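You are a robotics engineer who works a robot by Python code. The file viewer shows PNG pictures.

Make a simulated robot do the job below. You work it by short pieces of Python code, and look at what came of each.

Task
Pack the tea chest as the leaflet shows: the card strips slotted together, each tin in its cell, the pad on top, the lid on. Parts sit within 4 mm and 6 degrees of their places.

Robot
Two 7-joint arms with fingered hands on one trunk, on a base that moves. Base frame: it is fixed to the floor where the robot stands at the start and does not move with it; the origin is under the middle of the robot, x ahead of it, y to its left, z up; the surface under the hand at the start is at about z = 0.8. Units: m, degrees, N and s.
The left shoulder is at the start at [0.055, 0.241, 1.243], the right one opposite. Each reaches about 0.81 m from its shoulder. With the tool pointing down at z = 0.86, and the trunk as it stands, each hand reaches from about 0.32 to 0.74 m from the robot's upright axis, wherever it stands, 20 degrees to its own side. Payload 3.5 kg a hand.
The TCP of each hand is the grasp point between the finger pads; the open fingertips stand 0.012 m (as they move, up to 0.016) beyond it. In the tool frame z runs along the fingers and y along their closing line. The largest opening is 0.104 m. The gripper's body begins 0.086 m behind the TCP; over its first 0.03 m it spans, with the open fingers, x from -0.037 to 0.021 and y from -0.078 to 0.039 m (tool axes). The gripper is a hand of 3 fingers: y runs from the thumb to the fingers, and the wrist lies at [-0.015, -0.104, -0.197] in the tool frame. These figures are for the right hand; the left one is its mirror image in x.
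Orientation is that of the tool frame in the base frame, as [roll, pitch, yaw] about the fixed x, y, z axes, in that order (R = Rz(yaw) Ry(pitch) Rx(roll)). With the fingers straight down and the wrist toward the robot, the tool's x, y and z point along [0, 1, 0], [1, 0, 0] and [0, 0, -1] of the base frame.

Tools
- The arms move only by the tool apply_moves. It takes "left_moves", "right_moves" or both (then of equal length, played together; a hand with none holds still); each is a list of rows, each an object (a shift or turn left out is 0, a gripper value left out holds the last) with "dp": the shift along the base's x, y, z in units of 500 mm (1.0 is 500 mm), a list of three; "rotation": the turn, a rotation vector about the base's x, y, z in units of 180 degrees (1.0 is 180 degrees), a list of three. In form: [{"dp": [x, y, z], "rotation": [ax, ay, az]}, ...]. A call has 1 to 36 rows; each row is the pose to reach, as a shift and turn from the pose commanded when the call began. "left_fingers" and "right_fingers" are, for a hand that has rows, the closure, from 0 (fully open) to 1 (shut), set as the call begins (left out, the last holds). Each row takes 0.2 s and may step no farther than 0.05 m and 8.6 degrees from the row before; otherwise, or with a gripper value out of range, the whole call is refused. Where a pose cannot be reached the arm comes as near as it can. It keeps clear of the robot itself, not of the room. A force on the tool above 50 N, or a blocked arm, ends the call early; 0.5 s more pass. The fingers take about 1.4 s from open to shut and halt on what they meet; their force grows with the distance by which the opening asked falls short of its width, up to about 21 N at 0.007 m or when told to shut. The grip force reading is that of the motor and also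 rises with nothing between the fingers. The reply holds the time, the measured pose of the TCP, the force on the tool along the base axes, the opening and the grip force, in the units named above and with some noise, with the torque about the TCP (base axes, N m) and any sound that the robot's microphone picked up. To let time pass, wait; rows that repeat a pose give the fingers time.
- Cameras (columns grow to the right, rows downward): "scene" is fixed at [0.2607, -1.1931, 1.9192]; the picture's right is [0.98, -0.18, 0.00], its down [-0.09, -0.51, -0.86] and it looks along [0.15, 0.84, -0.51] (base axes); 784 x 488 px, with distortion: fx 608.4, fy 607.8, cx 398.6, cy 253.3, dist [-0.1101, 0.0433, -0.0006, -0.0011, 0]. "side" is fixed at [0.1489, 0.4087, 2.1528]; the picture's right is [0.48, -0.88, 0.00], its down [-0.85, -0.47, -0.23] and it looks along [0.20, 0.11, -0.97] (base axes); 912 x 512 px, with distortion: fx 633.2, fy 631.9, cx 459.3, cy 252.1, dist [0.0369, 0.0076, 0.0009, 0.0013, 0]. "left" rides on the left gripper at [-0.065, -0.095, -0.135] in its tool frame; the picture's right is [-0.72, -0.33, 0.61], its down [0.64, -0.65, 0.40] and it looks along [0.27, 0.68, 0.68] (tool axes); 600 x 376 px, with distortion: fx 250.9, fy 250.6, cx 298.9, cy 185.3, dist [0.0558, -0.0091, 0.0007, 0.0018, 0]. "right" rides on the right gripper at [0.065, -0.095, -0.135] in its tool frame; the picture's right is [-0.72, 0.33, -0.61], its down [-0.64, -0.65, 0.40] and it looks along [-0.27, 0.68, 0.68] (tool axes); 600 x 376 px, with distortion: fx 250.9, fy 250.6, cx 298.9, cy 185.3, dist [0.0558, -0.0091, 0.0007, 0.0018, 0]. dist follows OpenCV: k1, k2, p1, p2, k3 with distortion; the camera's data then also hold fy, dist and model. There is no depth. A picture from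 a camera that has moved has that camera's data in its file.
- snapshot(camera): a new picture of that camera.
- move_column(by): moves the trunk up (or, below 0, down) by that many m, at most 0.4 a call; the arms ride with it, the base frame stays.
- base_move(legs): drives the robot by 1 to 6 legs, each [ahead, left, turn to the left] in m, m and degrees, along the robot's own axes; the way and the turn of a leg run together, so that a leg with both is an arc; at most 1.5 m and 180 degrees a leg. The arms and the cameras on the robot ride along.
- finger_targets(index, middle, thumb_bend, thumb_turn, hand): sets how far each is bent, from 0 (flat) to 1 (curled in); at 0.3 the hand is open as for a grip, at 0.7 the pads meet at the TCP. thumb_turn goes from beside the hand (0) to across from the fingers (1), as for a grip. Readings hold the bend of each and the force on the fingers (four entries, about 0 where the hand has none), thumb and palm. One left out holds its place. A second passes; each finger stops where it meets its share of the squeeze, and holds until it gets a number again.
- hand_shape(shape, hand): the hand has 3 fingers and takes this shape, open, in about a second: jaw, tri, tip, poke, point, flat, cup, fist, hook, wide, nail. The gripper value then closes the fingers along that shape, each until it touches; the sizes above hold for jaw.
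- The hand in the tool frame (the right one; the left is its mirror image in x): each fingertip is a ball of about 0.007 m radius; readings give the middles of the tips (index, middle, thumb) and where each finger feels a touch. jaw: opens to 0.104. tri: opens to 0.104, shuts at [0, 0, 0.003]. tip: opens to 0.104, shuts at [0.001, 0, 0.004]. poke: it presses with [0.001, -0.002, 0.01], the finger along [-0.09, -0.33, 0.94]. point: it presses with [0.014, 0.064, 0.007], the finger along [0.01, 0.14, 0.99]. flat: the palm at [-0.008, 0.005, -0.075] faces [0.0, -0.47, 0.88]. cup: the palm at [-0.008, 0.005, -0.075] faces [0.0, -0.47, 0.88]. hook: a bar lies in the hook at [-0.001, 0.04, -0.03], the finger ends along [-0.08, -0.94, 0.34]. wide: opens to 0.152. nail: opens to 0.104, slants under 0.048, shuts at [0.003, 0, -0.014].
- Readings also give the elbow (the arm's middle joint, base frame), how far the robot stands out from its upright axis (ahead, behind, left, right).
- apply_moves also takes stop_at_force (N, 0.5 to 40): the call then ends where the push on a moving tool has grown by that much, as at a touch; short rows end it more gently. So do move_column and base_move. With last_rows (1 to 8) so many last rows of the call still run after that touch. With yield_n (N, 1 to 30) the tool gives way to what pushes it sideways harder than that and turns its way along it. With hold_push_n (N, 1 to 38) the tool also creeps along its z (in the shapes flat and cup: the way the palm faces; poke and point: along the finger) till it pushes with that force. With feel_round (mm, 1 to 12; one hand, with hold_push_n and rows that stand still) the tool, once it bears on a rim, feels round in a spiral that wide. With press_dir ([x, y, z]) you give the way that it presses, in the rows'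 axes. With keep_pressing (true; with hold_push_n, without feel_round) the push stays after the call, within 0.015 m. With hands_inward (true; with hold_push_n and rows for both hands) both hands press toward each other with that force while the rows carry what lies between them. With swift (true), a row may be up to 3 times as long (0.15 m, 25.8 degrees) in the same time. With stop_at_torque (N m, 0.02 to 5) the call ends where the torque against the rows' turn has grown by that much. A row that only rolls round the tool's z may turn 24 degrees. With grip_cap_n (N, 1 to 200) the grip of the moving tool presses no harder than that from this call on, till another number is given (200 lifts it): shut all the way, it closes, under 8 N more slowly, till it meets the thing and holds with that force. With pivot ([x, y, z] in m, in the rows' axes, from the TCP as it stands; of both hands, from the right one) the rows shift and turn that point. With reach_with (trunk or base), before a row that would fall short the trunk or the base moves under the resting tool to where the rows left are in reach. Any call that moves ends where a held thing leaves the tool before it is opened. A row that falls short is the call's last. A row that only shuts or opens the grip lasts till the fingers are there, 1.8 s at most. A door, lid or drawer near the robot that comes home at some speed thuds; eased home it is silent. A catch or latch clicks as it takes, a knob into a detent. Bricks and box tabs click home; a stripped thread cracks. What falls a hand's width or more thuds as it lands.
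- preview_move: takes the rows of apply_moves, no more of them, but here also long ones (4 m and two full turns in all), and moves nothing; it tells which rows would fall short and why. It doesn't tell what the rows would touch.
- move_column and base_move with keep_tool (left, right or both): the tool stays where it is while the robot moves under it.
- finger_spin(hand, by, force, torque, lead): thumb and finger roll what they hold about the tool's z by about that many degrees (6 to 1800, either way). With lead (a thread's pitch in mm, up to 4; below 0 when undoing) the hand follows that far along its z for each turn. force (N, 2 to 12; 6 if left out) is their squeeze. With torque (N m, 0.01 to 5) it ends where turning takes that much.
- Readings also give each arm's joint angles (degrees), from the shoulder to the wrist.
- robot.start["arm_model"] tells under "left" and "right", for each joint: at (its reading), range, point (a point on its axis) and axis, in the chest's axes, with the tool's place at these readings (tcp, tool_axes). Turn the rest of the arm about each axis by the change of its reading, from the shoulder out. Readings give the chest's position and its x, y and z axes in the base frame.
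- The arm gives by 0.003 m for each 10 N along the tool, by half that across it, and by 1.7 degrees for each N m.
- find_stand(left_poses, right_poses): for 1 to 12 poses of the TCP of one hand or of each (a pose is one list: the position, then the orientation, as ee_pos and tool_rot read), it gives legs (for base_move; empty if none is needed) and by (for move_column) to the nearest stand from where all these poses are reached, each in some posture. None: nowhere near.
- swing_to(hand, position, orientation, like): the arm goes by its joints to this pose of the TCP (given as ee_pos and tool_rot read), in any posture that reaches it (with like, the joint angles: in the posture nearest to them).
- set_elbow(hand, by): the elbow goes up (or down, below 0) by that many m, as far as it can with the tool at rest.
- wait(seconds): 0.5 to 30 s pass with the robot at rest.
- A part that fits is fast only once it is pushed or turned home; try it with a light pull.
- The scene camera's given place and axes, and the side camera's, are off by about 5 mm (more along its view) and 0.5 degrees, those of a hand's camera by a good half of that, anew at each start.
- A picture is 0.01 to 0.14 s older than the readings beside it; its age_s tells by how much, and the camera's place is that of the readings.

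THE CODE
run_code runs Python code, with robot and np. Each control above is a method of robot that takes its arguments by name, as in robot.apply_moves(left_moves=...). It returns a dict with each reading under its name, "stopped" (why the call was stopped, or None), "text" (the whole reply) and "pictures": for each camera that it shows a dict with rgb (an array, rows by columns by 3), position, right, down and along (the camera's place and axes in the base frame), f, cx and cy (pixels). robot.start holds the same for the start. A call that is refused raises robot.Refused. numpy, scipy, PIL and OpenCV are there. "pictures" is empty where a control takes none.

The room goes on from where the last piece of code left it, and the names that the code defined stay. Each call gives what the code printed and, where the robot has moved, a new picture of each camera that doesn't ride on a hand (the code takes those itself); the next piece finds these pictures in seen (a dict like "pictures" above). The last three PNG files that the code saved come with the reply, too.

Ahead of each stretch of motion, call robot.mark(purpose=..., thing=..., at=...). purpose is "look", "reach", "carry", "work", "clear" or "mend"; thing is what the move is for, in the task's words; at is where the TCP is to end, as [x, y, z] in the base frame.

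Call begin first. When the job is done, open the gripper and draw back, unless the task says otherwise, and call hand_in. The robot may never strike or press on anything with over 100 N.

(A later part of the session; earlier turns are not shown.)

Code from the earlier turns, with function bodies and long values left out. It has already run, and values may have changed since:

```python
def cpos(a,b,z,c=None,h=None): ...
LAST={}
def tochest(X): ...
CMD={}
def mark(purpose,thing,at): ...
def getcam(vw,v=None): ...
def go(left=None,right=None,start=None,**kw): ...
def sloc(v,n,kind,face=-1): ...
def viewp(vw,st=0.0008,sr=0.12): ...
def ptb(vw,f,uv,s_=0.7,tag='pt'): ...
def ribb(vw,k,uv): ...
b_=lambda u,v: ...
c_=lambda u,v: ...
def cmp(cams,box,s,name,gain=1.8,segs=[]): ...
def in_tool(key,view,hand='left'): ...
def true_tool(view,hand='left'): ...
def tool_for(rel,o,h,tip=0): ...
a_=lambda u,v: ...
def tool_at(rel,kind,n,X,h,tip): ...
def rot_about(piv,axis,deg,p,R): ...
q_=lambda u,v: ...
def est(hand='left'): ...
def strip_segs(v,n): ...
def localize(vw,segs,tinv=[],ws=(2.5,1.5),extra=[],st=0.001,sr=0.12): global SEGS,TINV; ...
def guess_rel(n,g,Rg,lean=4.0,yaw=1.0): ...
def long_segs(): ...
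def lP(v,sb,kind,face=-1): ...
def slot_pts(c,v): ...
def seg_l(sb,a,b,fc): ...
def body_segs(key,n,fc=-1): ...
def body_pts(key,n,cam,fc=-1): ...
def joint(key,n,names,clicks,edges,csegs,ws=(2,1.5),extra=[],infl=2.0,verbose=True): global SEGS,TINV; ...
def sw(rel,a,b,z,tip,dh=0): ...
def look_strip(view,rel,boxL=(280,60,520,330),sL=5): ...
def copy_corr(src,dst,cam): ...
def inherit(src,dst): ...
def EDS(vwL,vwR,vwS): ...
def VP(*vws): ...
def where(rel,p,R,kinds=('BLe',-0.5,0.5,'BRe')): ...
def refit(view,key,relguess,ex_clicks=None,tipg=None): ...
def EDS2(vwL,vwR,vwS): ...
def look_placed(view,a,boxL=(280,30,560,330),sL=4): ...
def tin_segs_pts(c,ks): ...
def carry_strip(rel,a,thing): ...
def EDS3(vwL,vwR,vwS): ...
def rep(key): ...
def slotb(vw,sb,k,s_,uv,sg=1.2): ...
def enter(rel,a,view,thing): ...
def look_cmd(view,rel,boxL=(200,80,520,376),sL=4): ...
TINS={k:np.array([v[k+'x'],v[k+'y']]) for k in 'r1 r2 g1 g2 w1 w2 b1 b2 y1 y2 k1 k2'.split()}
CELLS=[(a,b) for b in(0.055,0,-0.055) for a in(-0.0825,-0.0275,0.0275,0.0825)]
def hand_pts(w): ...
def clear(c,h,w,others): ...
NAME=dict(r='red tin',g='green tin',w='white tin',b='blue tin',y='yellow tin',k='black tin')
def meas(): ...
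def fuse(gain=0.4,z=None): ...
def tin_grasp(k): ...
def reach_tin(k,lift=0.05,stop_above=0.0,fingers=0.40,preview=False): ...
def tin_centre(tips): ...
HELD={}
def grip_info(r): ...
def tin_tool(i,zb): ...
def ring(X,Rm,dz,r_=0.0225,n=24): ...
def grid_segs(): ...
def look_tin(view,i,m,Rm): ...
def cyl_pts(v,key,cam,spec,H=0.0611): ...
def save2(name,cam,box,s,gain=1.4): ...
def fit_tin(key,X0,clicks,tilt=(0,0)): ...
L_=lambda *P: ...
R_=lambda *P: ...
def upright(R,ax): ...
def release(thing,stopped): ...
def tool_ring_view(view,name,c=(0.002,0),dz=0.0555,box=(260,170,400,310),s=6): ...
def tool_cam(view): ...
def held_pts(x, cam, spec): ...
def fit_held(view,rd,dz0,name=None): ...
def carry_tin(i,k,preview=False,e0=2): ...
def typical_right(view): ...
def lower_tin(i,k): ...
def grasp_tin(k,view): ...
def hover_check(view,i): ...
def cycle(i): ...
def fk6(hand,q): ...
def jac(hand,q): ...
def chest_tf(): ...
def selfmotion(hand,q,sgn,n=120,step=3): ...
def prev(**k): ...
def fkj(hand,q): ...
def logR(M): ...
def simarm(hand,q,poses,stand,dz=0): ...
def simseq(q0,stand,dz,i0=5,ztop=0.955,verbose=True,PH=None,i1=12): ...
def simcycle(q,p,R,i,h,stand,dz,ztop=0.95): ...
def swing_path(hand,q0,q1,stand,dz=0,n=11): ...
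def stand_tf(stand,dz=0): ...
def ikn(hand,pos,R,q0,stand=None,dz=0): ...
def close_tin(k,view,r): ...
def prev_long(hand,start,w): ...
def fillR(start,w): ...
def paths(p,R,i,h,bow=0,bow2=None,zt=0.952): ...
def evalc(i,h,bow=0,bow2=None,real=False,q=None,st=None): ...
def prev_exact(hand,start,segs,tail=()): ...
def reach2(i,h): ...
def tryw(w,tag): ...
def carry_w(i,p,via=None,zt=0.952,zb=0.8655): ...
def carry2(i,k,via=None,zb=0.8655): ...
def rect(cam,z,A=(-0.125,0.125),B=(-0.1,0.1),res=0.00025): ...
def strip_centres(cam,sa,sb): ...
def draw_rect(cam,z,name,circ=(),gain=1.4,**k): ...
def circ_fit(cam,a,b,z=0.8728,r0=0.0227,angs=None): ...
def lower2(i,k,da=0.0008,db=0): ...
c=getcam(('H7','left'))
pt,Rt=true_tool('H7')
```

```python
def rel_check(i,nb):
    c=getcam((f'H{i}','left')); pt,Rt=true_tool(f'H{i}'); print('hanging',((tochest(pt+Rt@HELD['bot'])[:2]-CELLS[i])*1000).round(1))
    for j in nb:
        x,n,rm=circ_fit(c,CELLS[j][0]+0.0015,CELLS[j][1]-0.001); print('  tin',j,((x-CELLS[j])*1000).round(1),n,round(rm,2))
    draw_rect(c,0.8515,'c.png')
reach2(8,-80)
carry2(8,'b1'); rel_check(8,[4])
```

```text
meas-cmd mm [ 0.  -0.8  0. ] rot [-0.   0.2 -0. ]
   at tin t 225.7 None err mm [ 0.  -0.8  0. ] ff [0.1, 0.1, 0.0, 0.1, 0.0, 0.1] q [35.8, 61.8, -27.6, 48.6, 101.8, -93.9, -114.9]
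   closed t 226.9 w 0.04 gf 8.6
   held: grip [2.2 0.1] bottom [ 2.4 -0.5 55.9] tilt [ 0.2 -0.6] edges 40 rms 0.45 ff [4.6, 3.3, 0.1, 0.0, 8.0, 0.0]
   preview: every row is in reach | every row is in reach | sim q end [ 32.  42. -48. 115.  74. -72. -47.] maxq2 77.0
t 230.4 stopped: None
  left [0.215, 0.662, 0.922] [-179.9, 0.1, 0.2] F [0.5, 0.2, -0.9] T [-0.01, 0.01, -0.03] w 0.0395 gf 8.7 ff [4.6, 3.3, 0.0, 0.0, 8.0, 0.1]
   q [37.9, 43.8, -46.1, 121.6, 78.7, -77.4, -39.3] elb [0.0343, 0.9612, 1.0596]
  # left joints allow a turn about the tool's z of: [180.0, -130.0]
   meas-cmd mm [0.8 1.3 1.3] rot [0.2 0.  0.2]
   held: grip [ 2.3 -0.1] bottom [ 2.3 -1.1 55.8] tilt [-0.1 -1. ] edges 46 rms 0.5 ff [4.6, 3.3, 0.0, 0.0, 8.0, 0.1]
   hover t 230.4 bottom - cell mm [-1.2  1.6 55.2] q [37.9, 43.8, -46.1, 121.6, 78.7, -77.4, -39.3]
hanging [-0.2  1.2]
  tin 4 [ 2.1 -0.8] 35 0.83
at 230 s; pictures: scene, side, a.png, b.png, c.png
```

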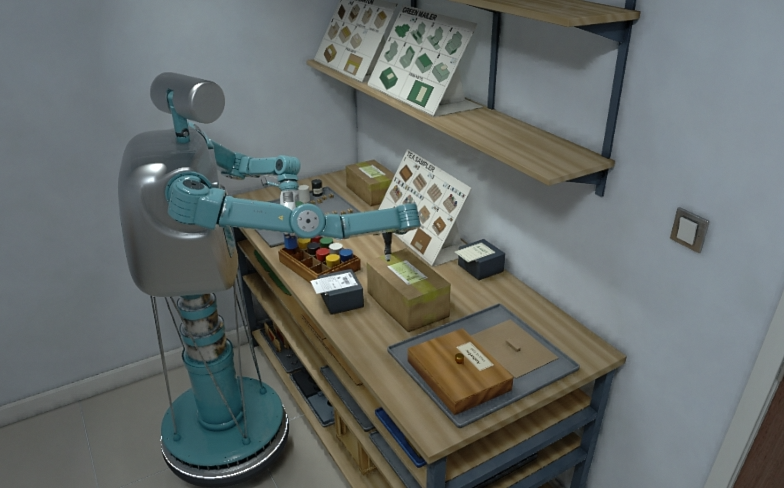

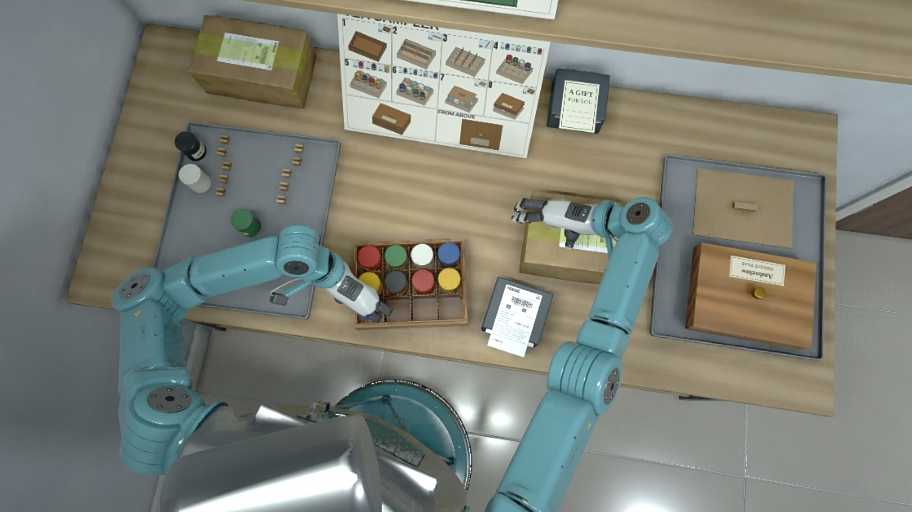

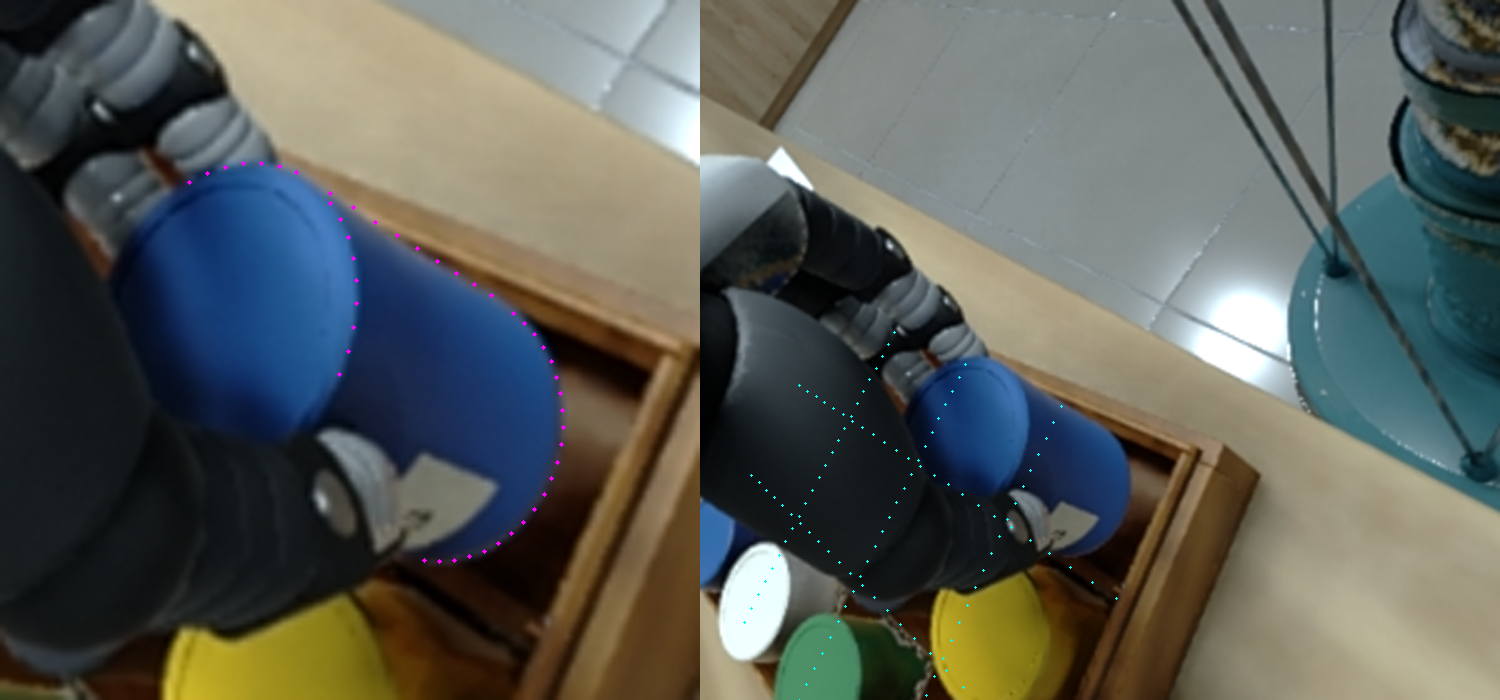

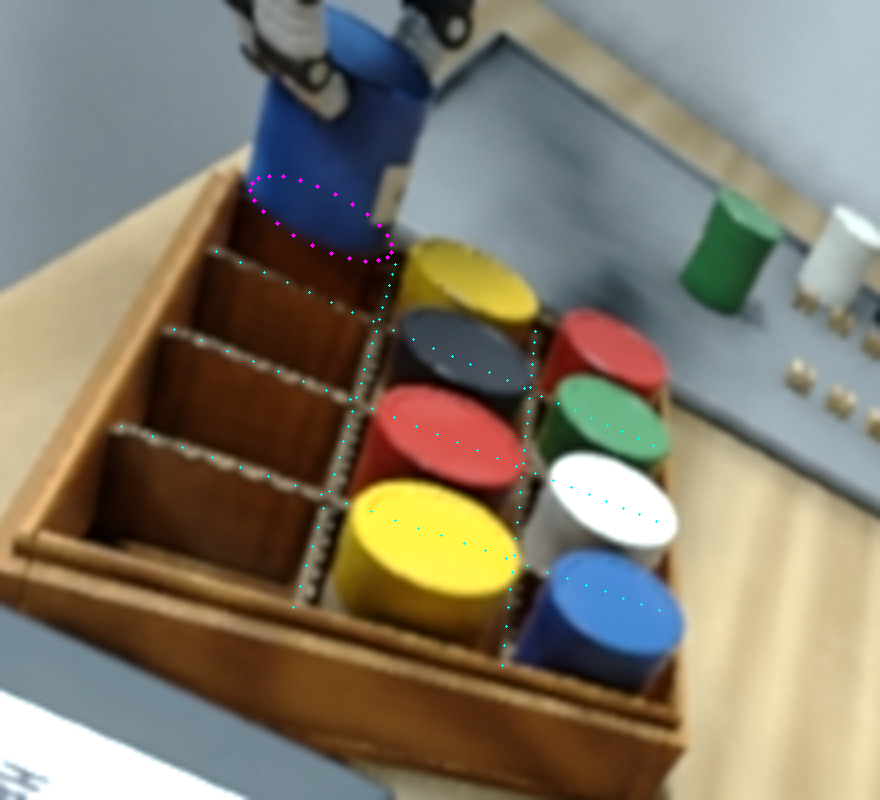

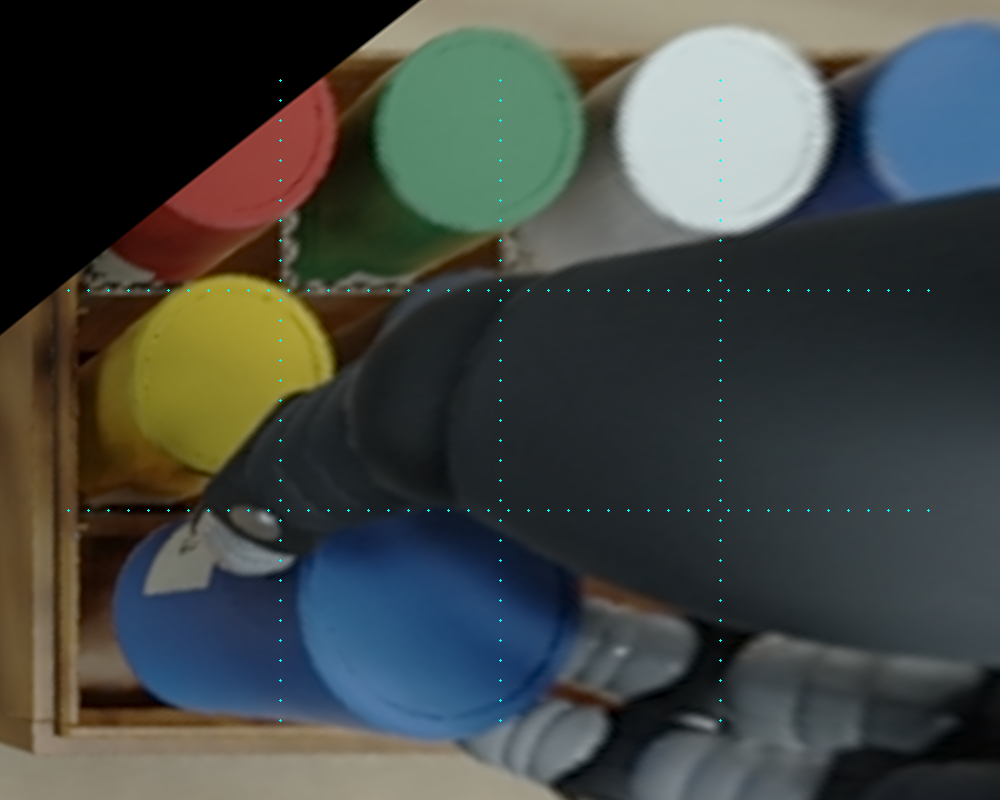

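```python
lower2(8,'b1',da=0.0007,db=0)
for h in(-45,-35,-25,-15): evalc(9,h,real=True)
d=TINS['k2']-TINS['w2']; print(np.degrees(np.arctan2(d[1],d[0])),np.linalg.norm(d))
```

```text
lowered t 233.1 stopped False bottom-cell mm [ 0.8 -0.  -1.9] F [0.2, -0.2, 1.6] ff [4.6, 4.2, 0.1, 0.0, 10.3, 0.0]
   released; meas-cmd [0.2 1.  0.6] F [-0.3, 0.1, -0.3] w 0.0626 t 234.8
h -45 bow 0,None pick [  63.   50.  -32.   10.   92.  -84. -106.] end [ 170.  -23.  -14.    2.  107. -115. -172.] maxq2 71 mg 0 j1 u 0.99 n 17,19 | left hand would fall short: row 4 (row 4: the arm is stretched; short 
h -35 bow 0,None pick [ 51.  55. -28.  25.  97. -75. -91.] end [ 43.  30. -55. 102.  79. -80. -60.] maxq2 74 mg 23 j4 u 1.00 n 17,20 | every row is in reach
h -25 bow 0,None pick [ 38.  60. -24.  42. 101. -65. -74.] end [ 43.  30. -55. 102.  79. -80. -60.] maxq2 76 mg 23 j4 u 1.00 n 17,20 | every row is in reach
h -15 bow 0,None pick [ 29.  64. -23.  53. 101. -55. -59.] end [ 43.  30. -55. 102.  79. -80. -60.] maxq2 79 mg 23 j4 u 1.01 n 17,20 | every row is in reach
41.48991338699122 0.07630752077870805
at 235 s; pictures: scene, side
```

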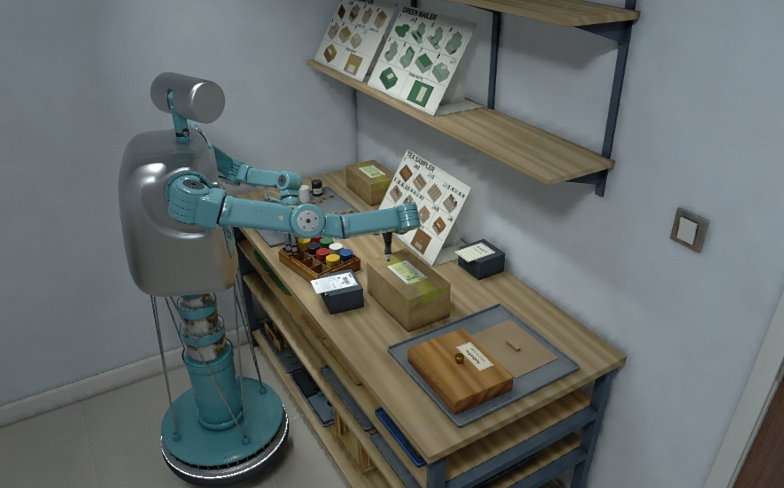

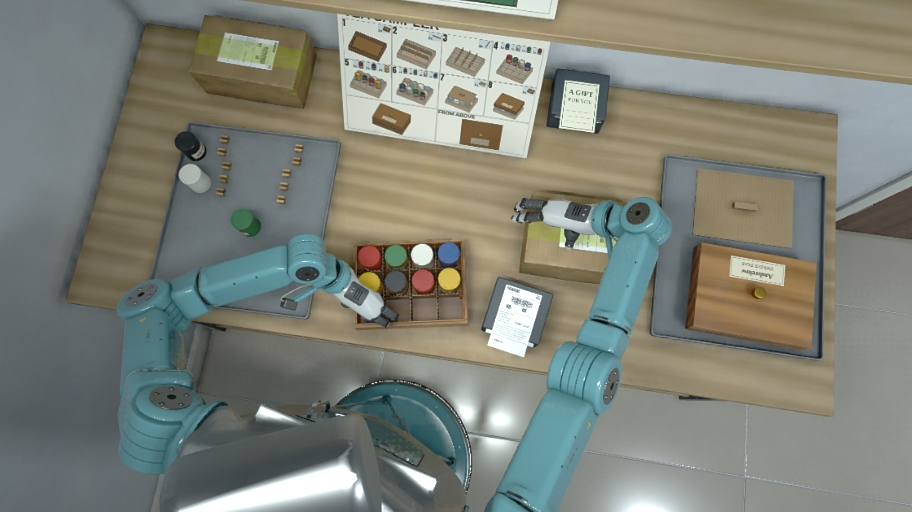

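```python
reach2(9,-25)
carry2(9,'w2'); rel_check(9,[4,5,8])
```

```text
meas-cmd mm [ 0.9 -0.1  0.1] rot [ 0.2  0.1 -0.2]
   at tin t 238.7 None err mm [ 0.9 -0.1  0.1] ff [0.0, 0.1, 0.0, 0.0, 0.0, 0.1] q [37.2, 59.6, -22.4, 42.7, 99.1, -65.8, -74.1]
   closed t 239.8 w 0.0423 gf 8.6
   held: grip [1.4 0.2] bottom [ 2.2  0.4 54.6] tilt [0.8 0.2] edges 47 rms 0.4 ff [5.5, 2.3, 0.1, 0.1, 7.6, 0.1]
   preview: every row is in reach | every row is in reach | sim q end [ 42.  29. -54. 101.  78. -81. -60.] maxq2 75.0
t 244.0 stopped: None
  left [0.2433, 0.6167, 0.9211] [179.8, -0.1, -16.0] F [-0.2, 0.4, -1.5] T [-0.02, 0.0, 0.01] w 0.0409 gf 9.0 ff [5.2, 2.0, 0.0, 0.0, 7.4, 0.1]
   q [47.2, 31.2, -52.7, 107.7, 83.0, -84.4, -52.9] elb [0.0941, 0.91, 1.0541]
  # left joints allow a turn about the tool's z of: [150.0, -140.0]
   meas-cmd mm [-1.1  1.5 -0.3] rot [-0.3  0.1  0.1]
   held: grip [2.2 0.2] bottom [ 1.7 -0.2 55.6] tilt [-0.5 -0.5] edges 47 rms 0.5 ff [5.2, 2.0, 0.0, 0.0, 7.4, 0.1]
   hover t 244.0 bottom - cell mm [-2.2 -0.2 53.3] q [47.2, 31.2, -52.7, 107.7, 83.0, -84.4, -52.9]
hanging [-1.9 -1.6]
  tin 4 [ 1.3 -3.5] 33 0.54
  tin 5 [ 1.3 -1.7] 43 0.94
  tin 8 [ 3.7 -1.7] 45 0.88
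at 244 s; pictures: scene, side, a.png, b.png, c.png
```

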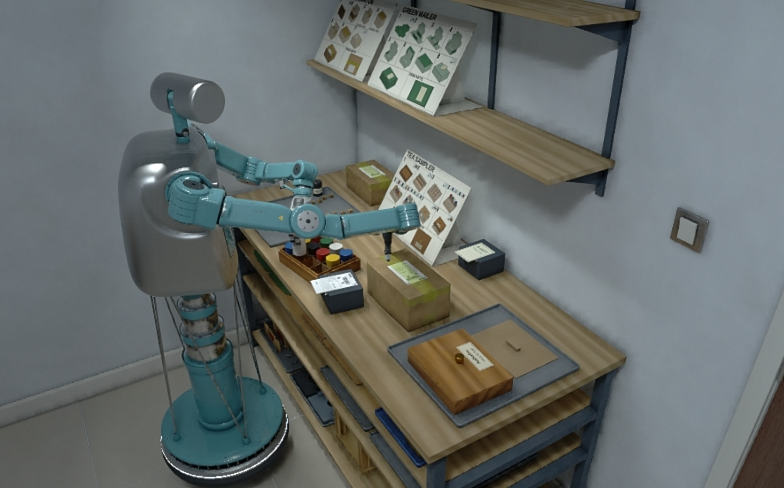

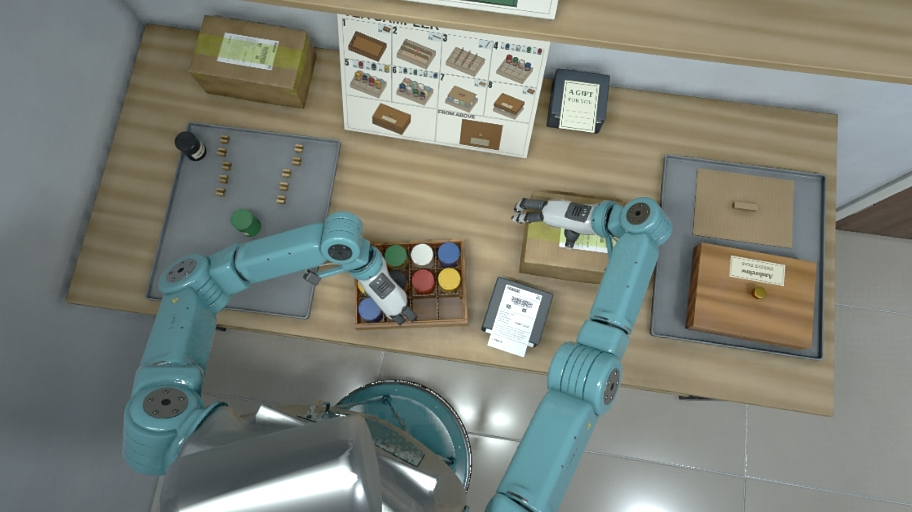

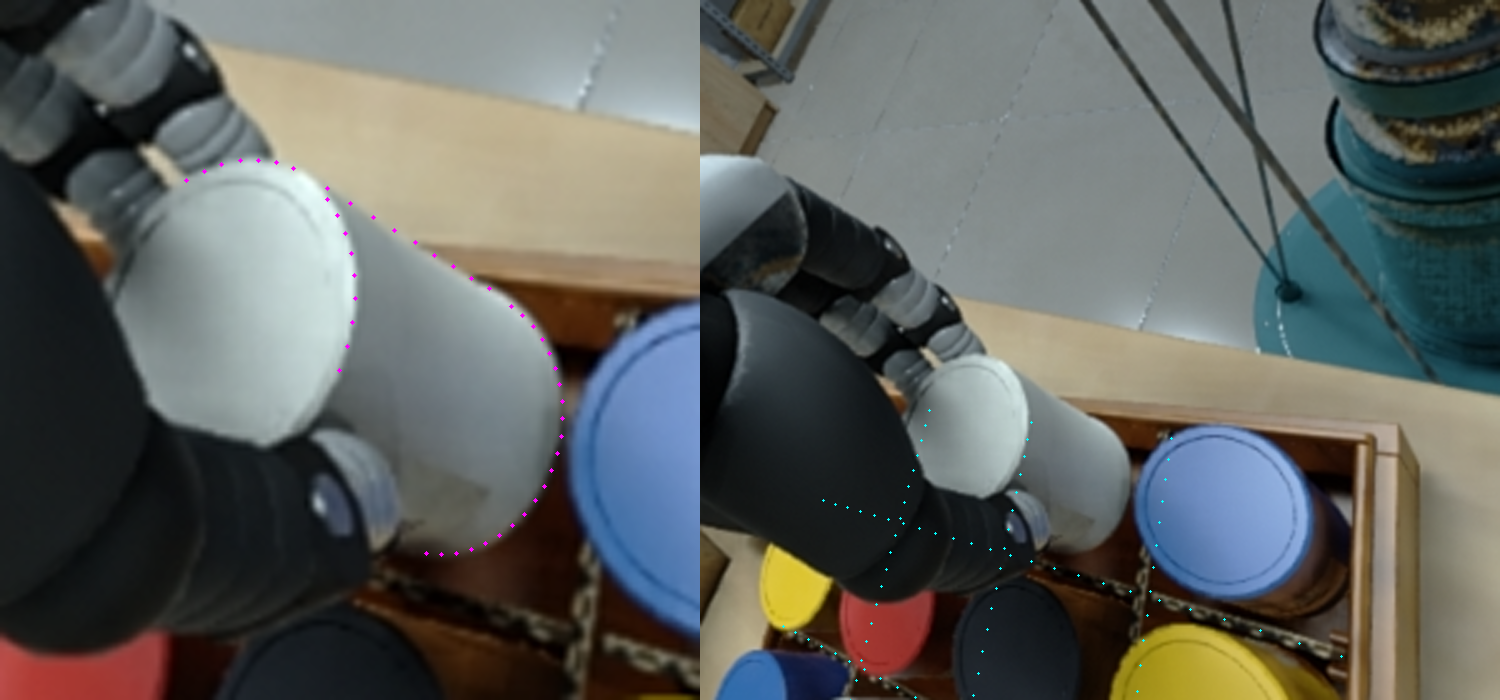

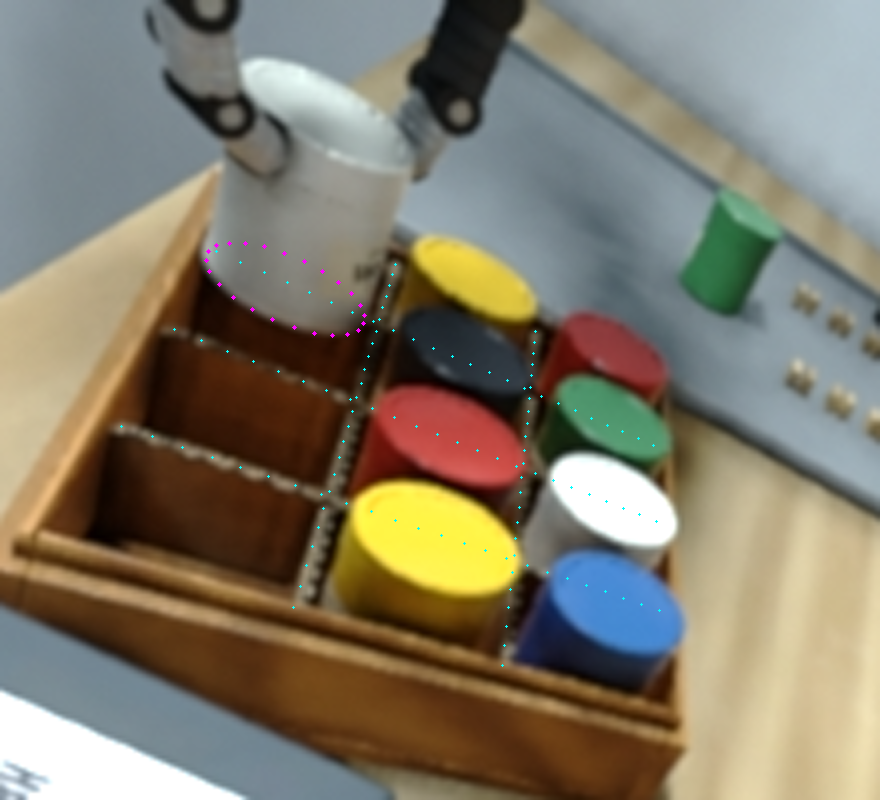

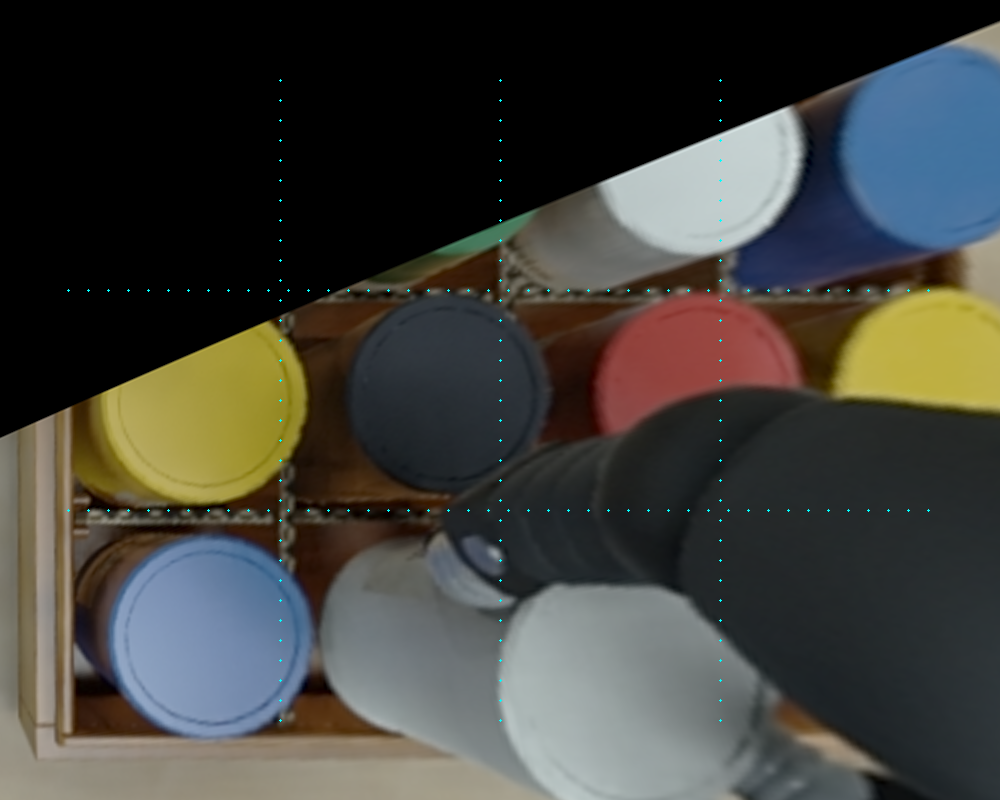

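```python
lower2(9,'w2',da=0.0011,db=0)
for h in(-85,-75,-65): evalc(10,h,real=True)
reach2(10,-75)
carry2(10,'g2'); rel_check(10,[5,6,9])
```

```text
lowered t 247.1 stopped True bottom-cell mm [ 2.3 -0.6  0.6] F [-0.1, -0.2, 1.6] ff [5.5, 2.6, 0.0, 0.0, 7.8, 0.0]
   released; meas-cmd [ 0.  -1.   2.7] F [-0.6, -0.6, 0.3] w 0.0591 t 248.5
h -85 bow 0,None pick [  37.   60.  -35.   65.  103.  -87. -102.] end [ 48.  21. -59.  92.  78. -78. -59.] maxq2 66 mg 23 j6 u 0.97 n 14,17 | every row is in reach
h -75 bow 0,None pick [ 32.  63. -32.  70. 105. -80. -94.] end [ 48.  21. -59.  92.  77. -78. -59.] maxq2 70 mg 28 j6 u 0.98 n 14,17 | every row is in reach
h -65 bow 0,None pick [ 26.  66. -29.  76. 107. -71. -85.] end [ 48.  21. -59.  92.  77. -79. -59.] maxq2 74 mg 28 j6 u 0.99 n 14,17 | every row is in reach
   meas-cmd mm [-0.9 -2.7  0.3] rot [-0.1 -0.1 -0.2]
   at tin t 251.8 None err mm [-0.9 -2.7  0.3] ff [0.1, 0.1, 0.1, 0.0, 0.1, 0.1] q [30.3, 62.3, -29.5, 70.9, 104.5, -80.3, -93.3]
   closed t 252.9 w 0.0411 gf 8.9
   held: grip [3.2 1.8] bottom [ 3.2  1.2 56.6] tilt [-0.  -0.6] edges 43 rms 0.45 ff [5.1, 2.8, 0.0, 0.0, 7.6, 0.1]
   preview: every row is in reach | every row is in reach | sim q end [ 47.  21. -58.  92.  77. -79. -59.] maxq2 69.0
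t 256.3 stopped: None
  left [0.2713, 0.5711, 0.9234] [180.0, 0.2, -15.8] F [0.7, -0.5, -0.3] T [-0.01, 0.01, -0.02] w 0.0401 gf 8.6 ff [5.5, 2.5, 0.0, 0.0, 7.9, 0.1]
   q [52.3, 22.0, -56.3, 98.7, 80.8, -83.8, -51.4] elb [0.1299, 0.8659, 1.0575]
  # left joints allow a turn about the tool's z of: [140.0, -120.0]
   meas-cmd mm [-0.1  2.3  1.9] rot [0.1 0.2 0.4]
   held: grip [3.  1.2] bottom [ 3.3  0.8 56.8] tilt [ 0.3 -0.4] edges 44 rms 0.43 ff [5.5, 2.5, 0.0, 0.0, 7.9, 0.1]
   hover t 256.3 bottom - cell mm [-2.1  1.4 55.2] q [52.3, 22.0, -56.3, 98.7, 80.8, -83.8, -51.4]
hanging [-1.7  1. ]
  tin 5 [1.3 0.1] 33 0.62
  tin 6 [ 2.3 -0.5] 44 0.78
  tin 9 [ 2.5 -0.1] 45 0.47
at 256 s; pictures: scene, side, a.png, b.png, c.png
```

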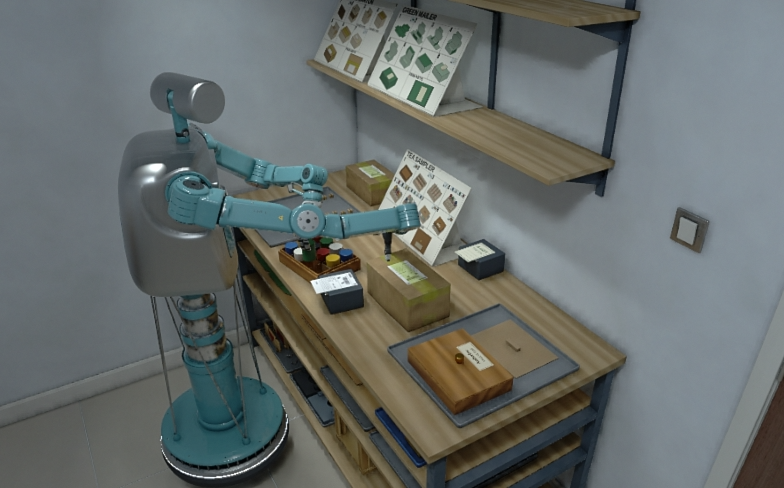

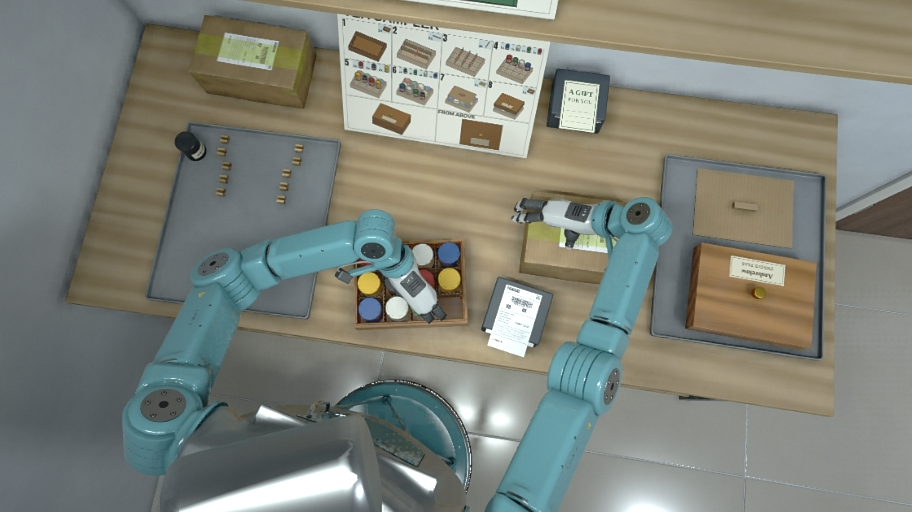

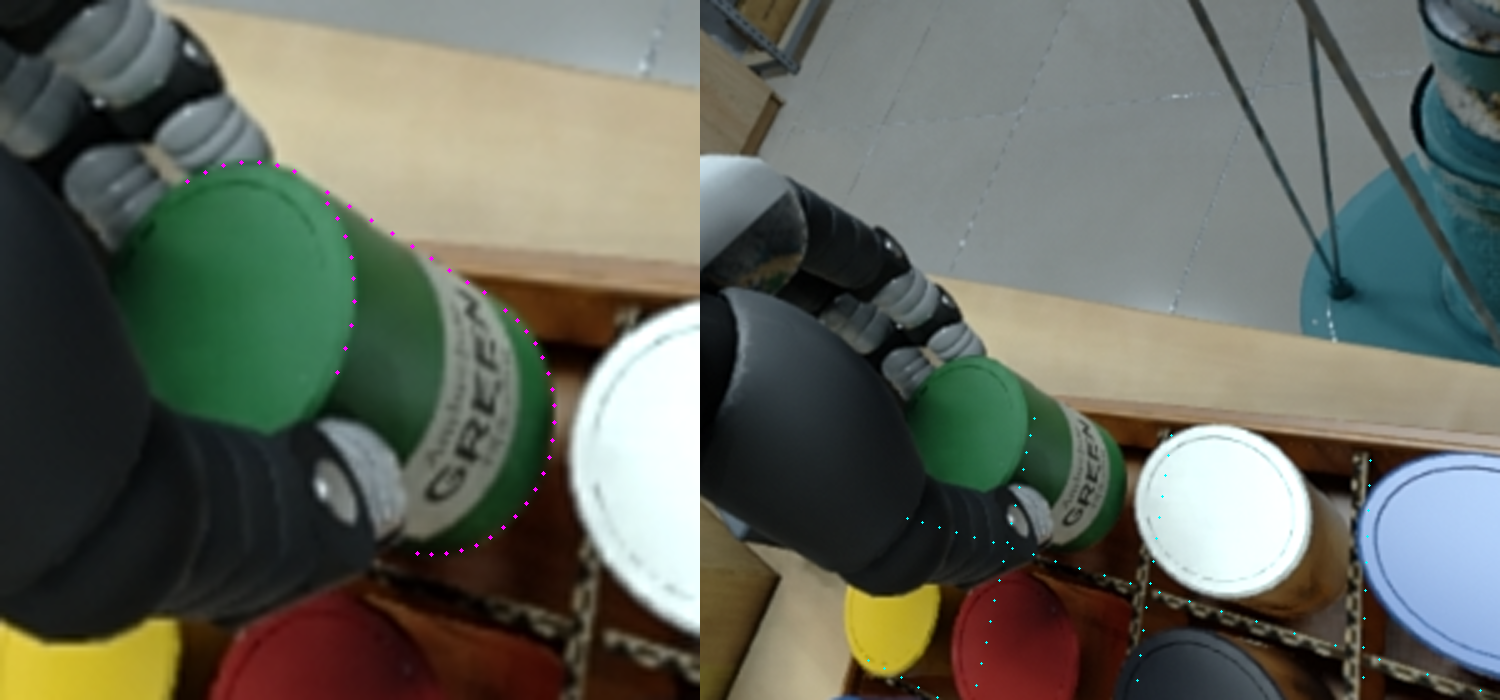

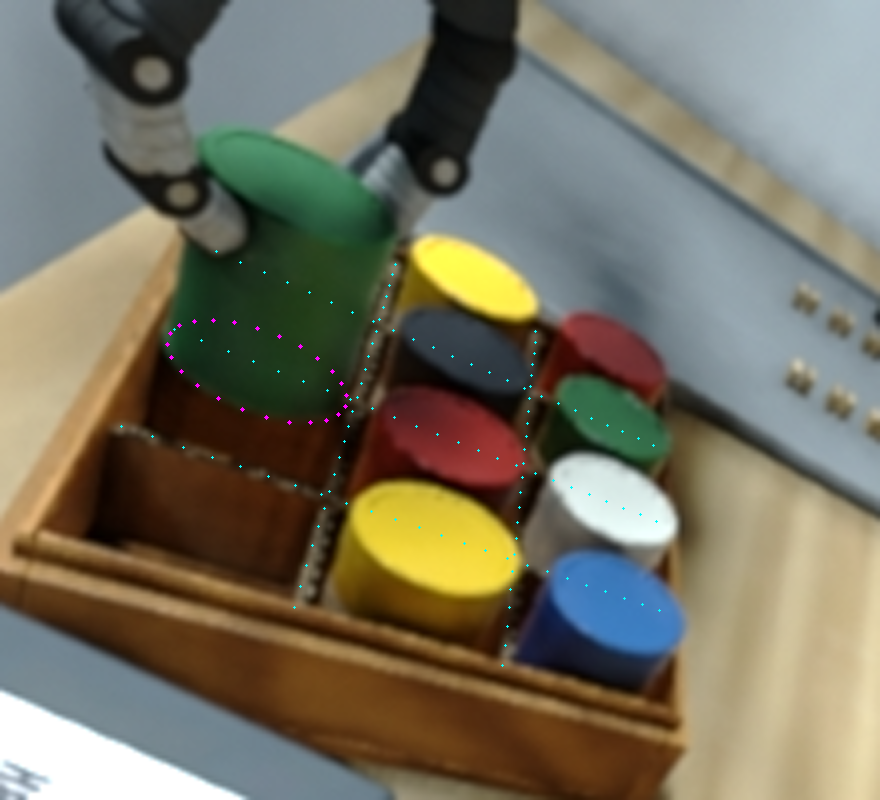

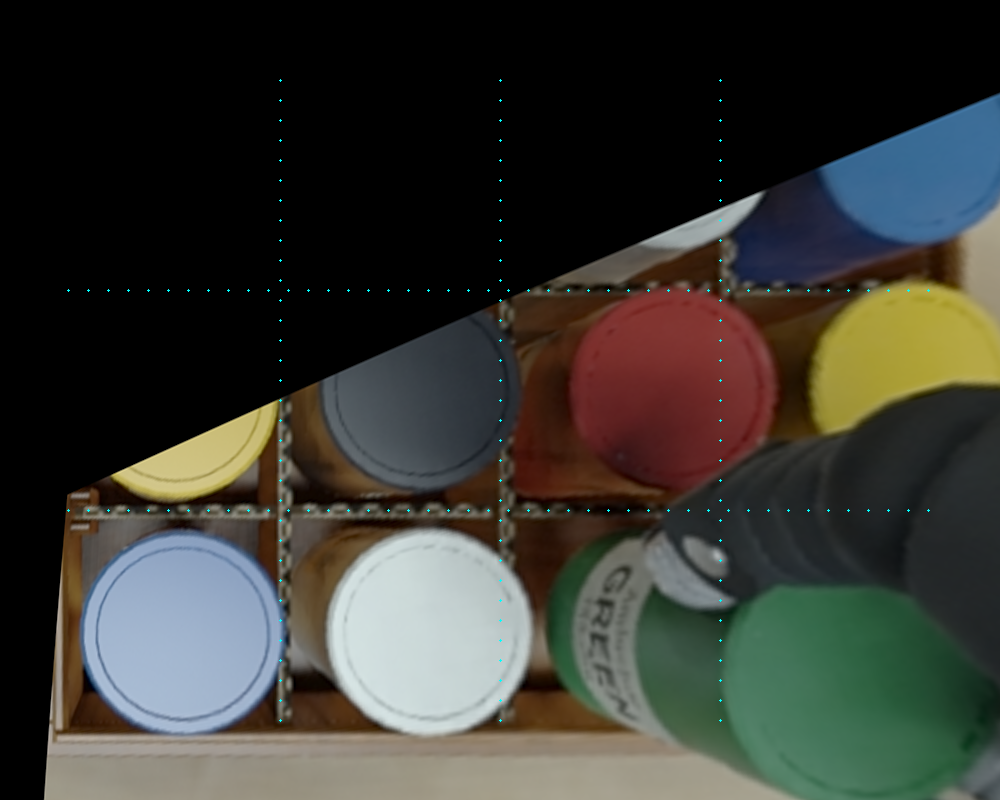

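```python
lower2(10,'g2',da=0.0008,db=0)
for h in(-10,0,8,16,25): evalc(11,h,real=True)
```

```text
lowered t 259.5 stopped True bottom-cell mm [1.5 0.1 0.2] F [0.4, 0.5, 0.0] ff [5.5, 2.9, 0.0, 0.1, 8.4, 0.1]
   released; meas-cmd [ 0.4 -0.1  2.3] F [0.3, 0.3, 0.8] w 0.0612 t 261.0
h -10 bow 0,None pick [ 66.  48. -29.  10.  86. -64. -76.] end [ 170.  -23.  -18.    2.   95. -105. -172.] maxq2 65 mg 0 j1 u 0.97 n 20,23 | left hand would fall short: row 3, 4, 5 (row 3: the arm is stretched; 
h 0 bow 0,None pick [ 60.  49. -27.  16.  85. -56. -63.] end [ 52.  12. -61.  81.  77. -77. -60.] maxq2 68 mg 14 j4 u 0.98 n 20,23 | left hand would fall short: row 4 (row 4: the arm is stretched; short 
h 8 bow 0,None pick [ 52.  52. -26.  27.  81. -50. -47.] end [ 52.  12. -62.  81.  77. -77. -60.] maxq2 70 mg 25 j4 u 0.98 n 21,23 | every row is in reach
h 16 bow 0,None pick [ 46.  54. -26.  38.  75. -46. -28.] end [ 52.  12. -61.  81.  77. -77. -60.] maxq2 71 mg 30 j6 u 0.99 n 22,24 | every row is in reach
h 25 bow 0,None pick [ 42.  56. -27.  46.  65. -45.  -8.] end [ 52.  12. -61.  81.  77. -77. -60.] maxq2 72 mg 30 j6 u 0.99 n 23,25 | every row is in reach
at 261 s; pictures: scene, side
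```

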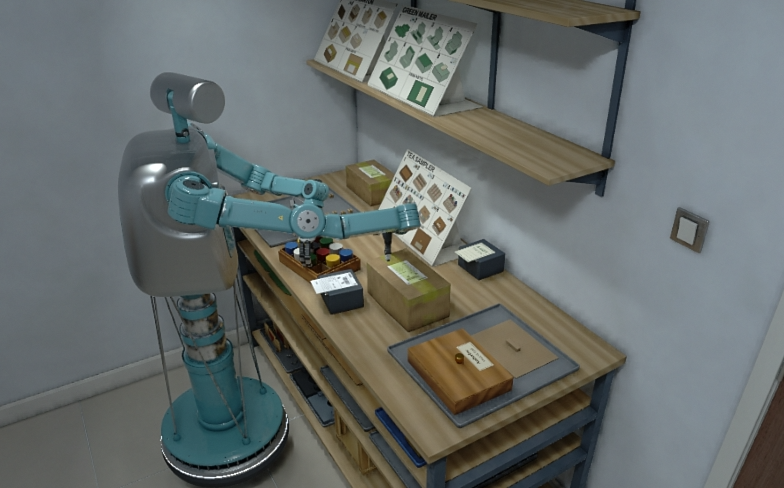

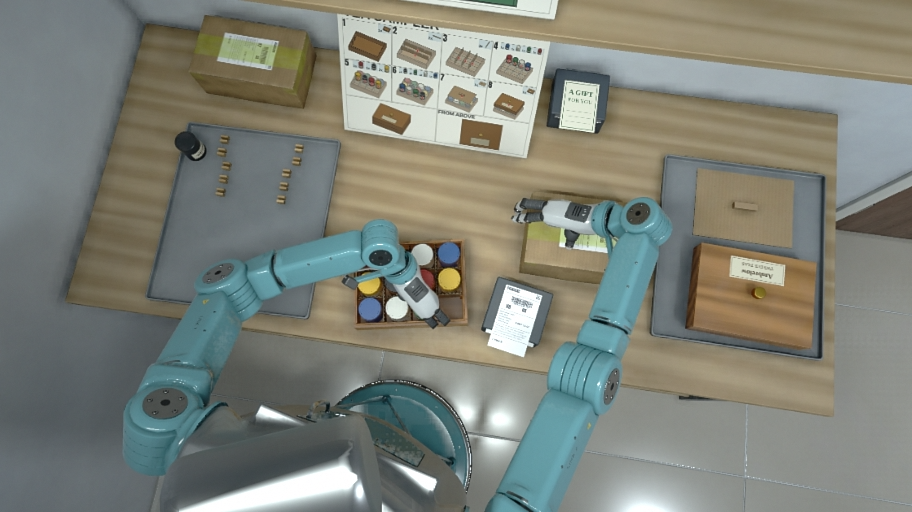

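```python
reach2(11,16)
carry2(11,'k2'); rel_check(11,[6,7,10])
```

```text
meas-cmd mm [-0.5 -1.4 -3.4] rot [ 0.  -0.1 -0.2]
   at tin t 265.8 None err mm [-0.5 -1.4 -3.4] ff [0.2, 0.0, 0.0, 0.0, 0.0, 0.1] q [44.2, 53.7, -23.9, 39.3, 73.5, -46.6, -27.5]
   closed t 267.1 w 0.0409 gf 9.4
   held: grip [ 4.  -0.4] bottom [ 3.7 -0.5 51.6] tilt [-0.2 -0.1] edges 45 rms 0.38 ff [4.4, 3.1, 0.1, 0.0, 7.6, 0.0]
   preview: every row is in reach | every row is in reach | sim q end [ 51.  11. -61.  80.  76. -77. -60.] maxq2 70.0
t 272.0 stopped: None
  left [0.2997, 0.5249, 0.9155] [-179.9, 0.0, -15.8] F [0.5, 0.7, -1.4] T [0.0, 0.02, 0.01] w 0.0386 gf 9.3 ff [4.9, 3.3, 0.0, 0.0, 7.6, 0.0]
   q [55.8, 12.6, -59.0, 86.8, 78.6, -81.9, -53.4] elb [0.152, 0.8206, 1.063]
  # left joints allow a turn about the tool's z of: [130.0, -130.0]
   meas-cmd mm [ 1.   3.8 -1.2] rot [ 0.  -0.1  0.3]
   held: grip [ 3.9 -0.2] bottom [ 4.5  0.2 52.1] tilt [0.6 0.4] edges 45 rms 0.58 ff [4.9, 3.3, 0.0, 0.0, 7.6, 0.0]
   hover t 272.0 bottom - cell mm [-1.5  3.  53.1] q [55.8, 12.6, -59.0, 86.8, 78.6, -81.9, -53.4]
hanging [-0.3  2.5]
  tin 6 [3.9 0. ] 34 0.9
  tin 7 [2.6 0.9] 44 0.8
  tin 10 [ 3.3 -0.1] 45 0.58
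at 272 s; pictures: scene, side, a.png, b.png, c.png
```

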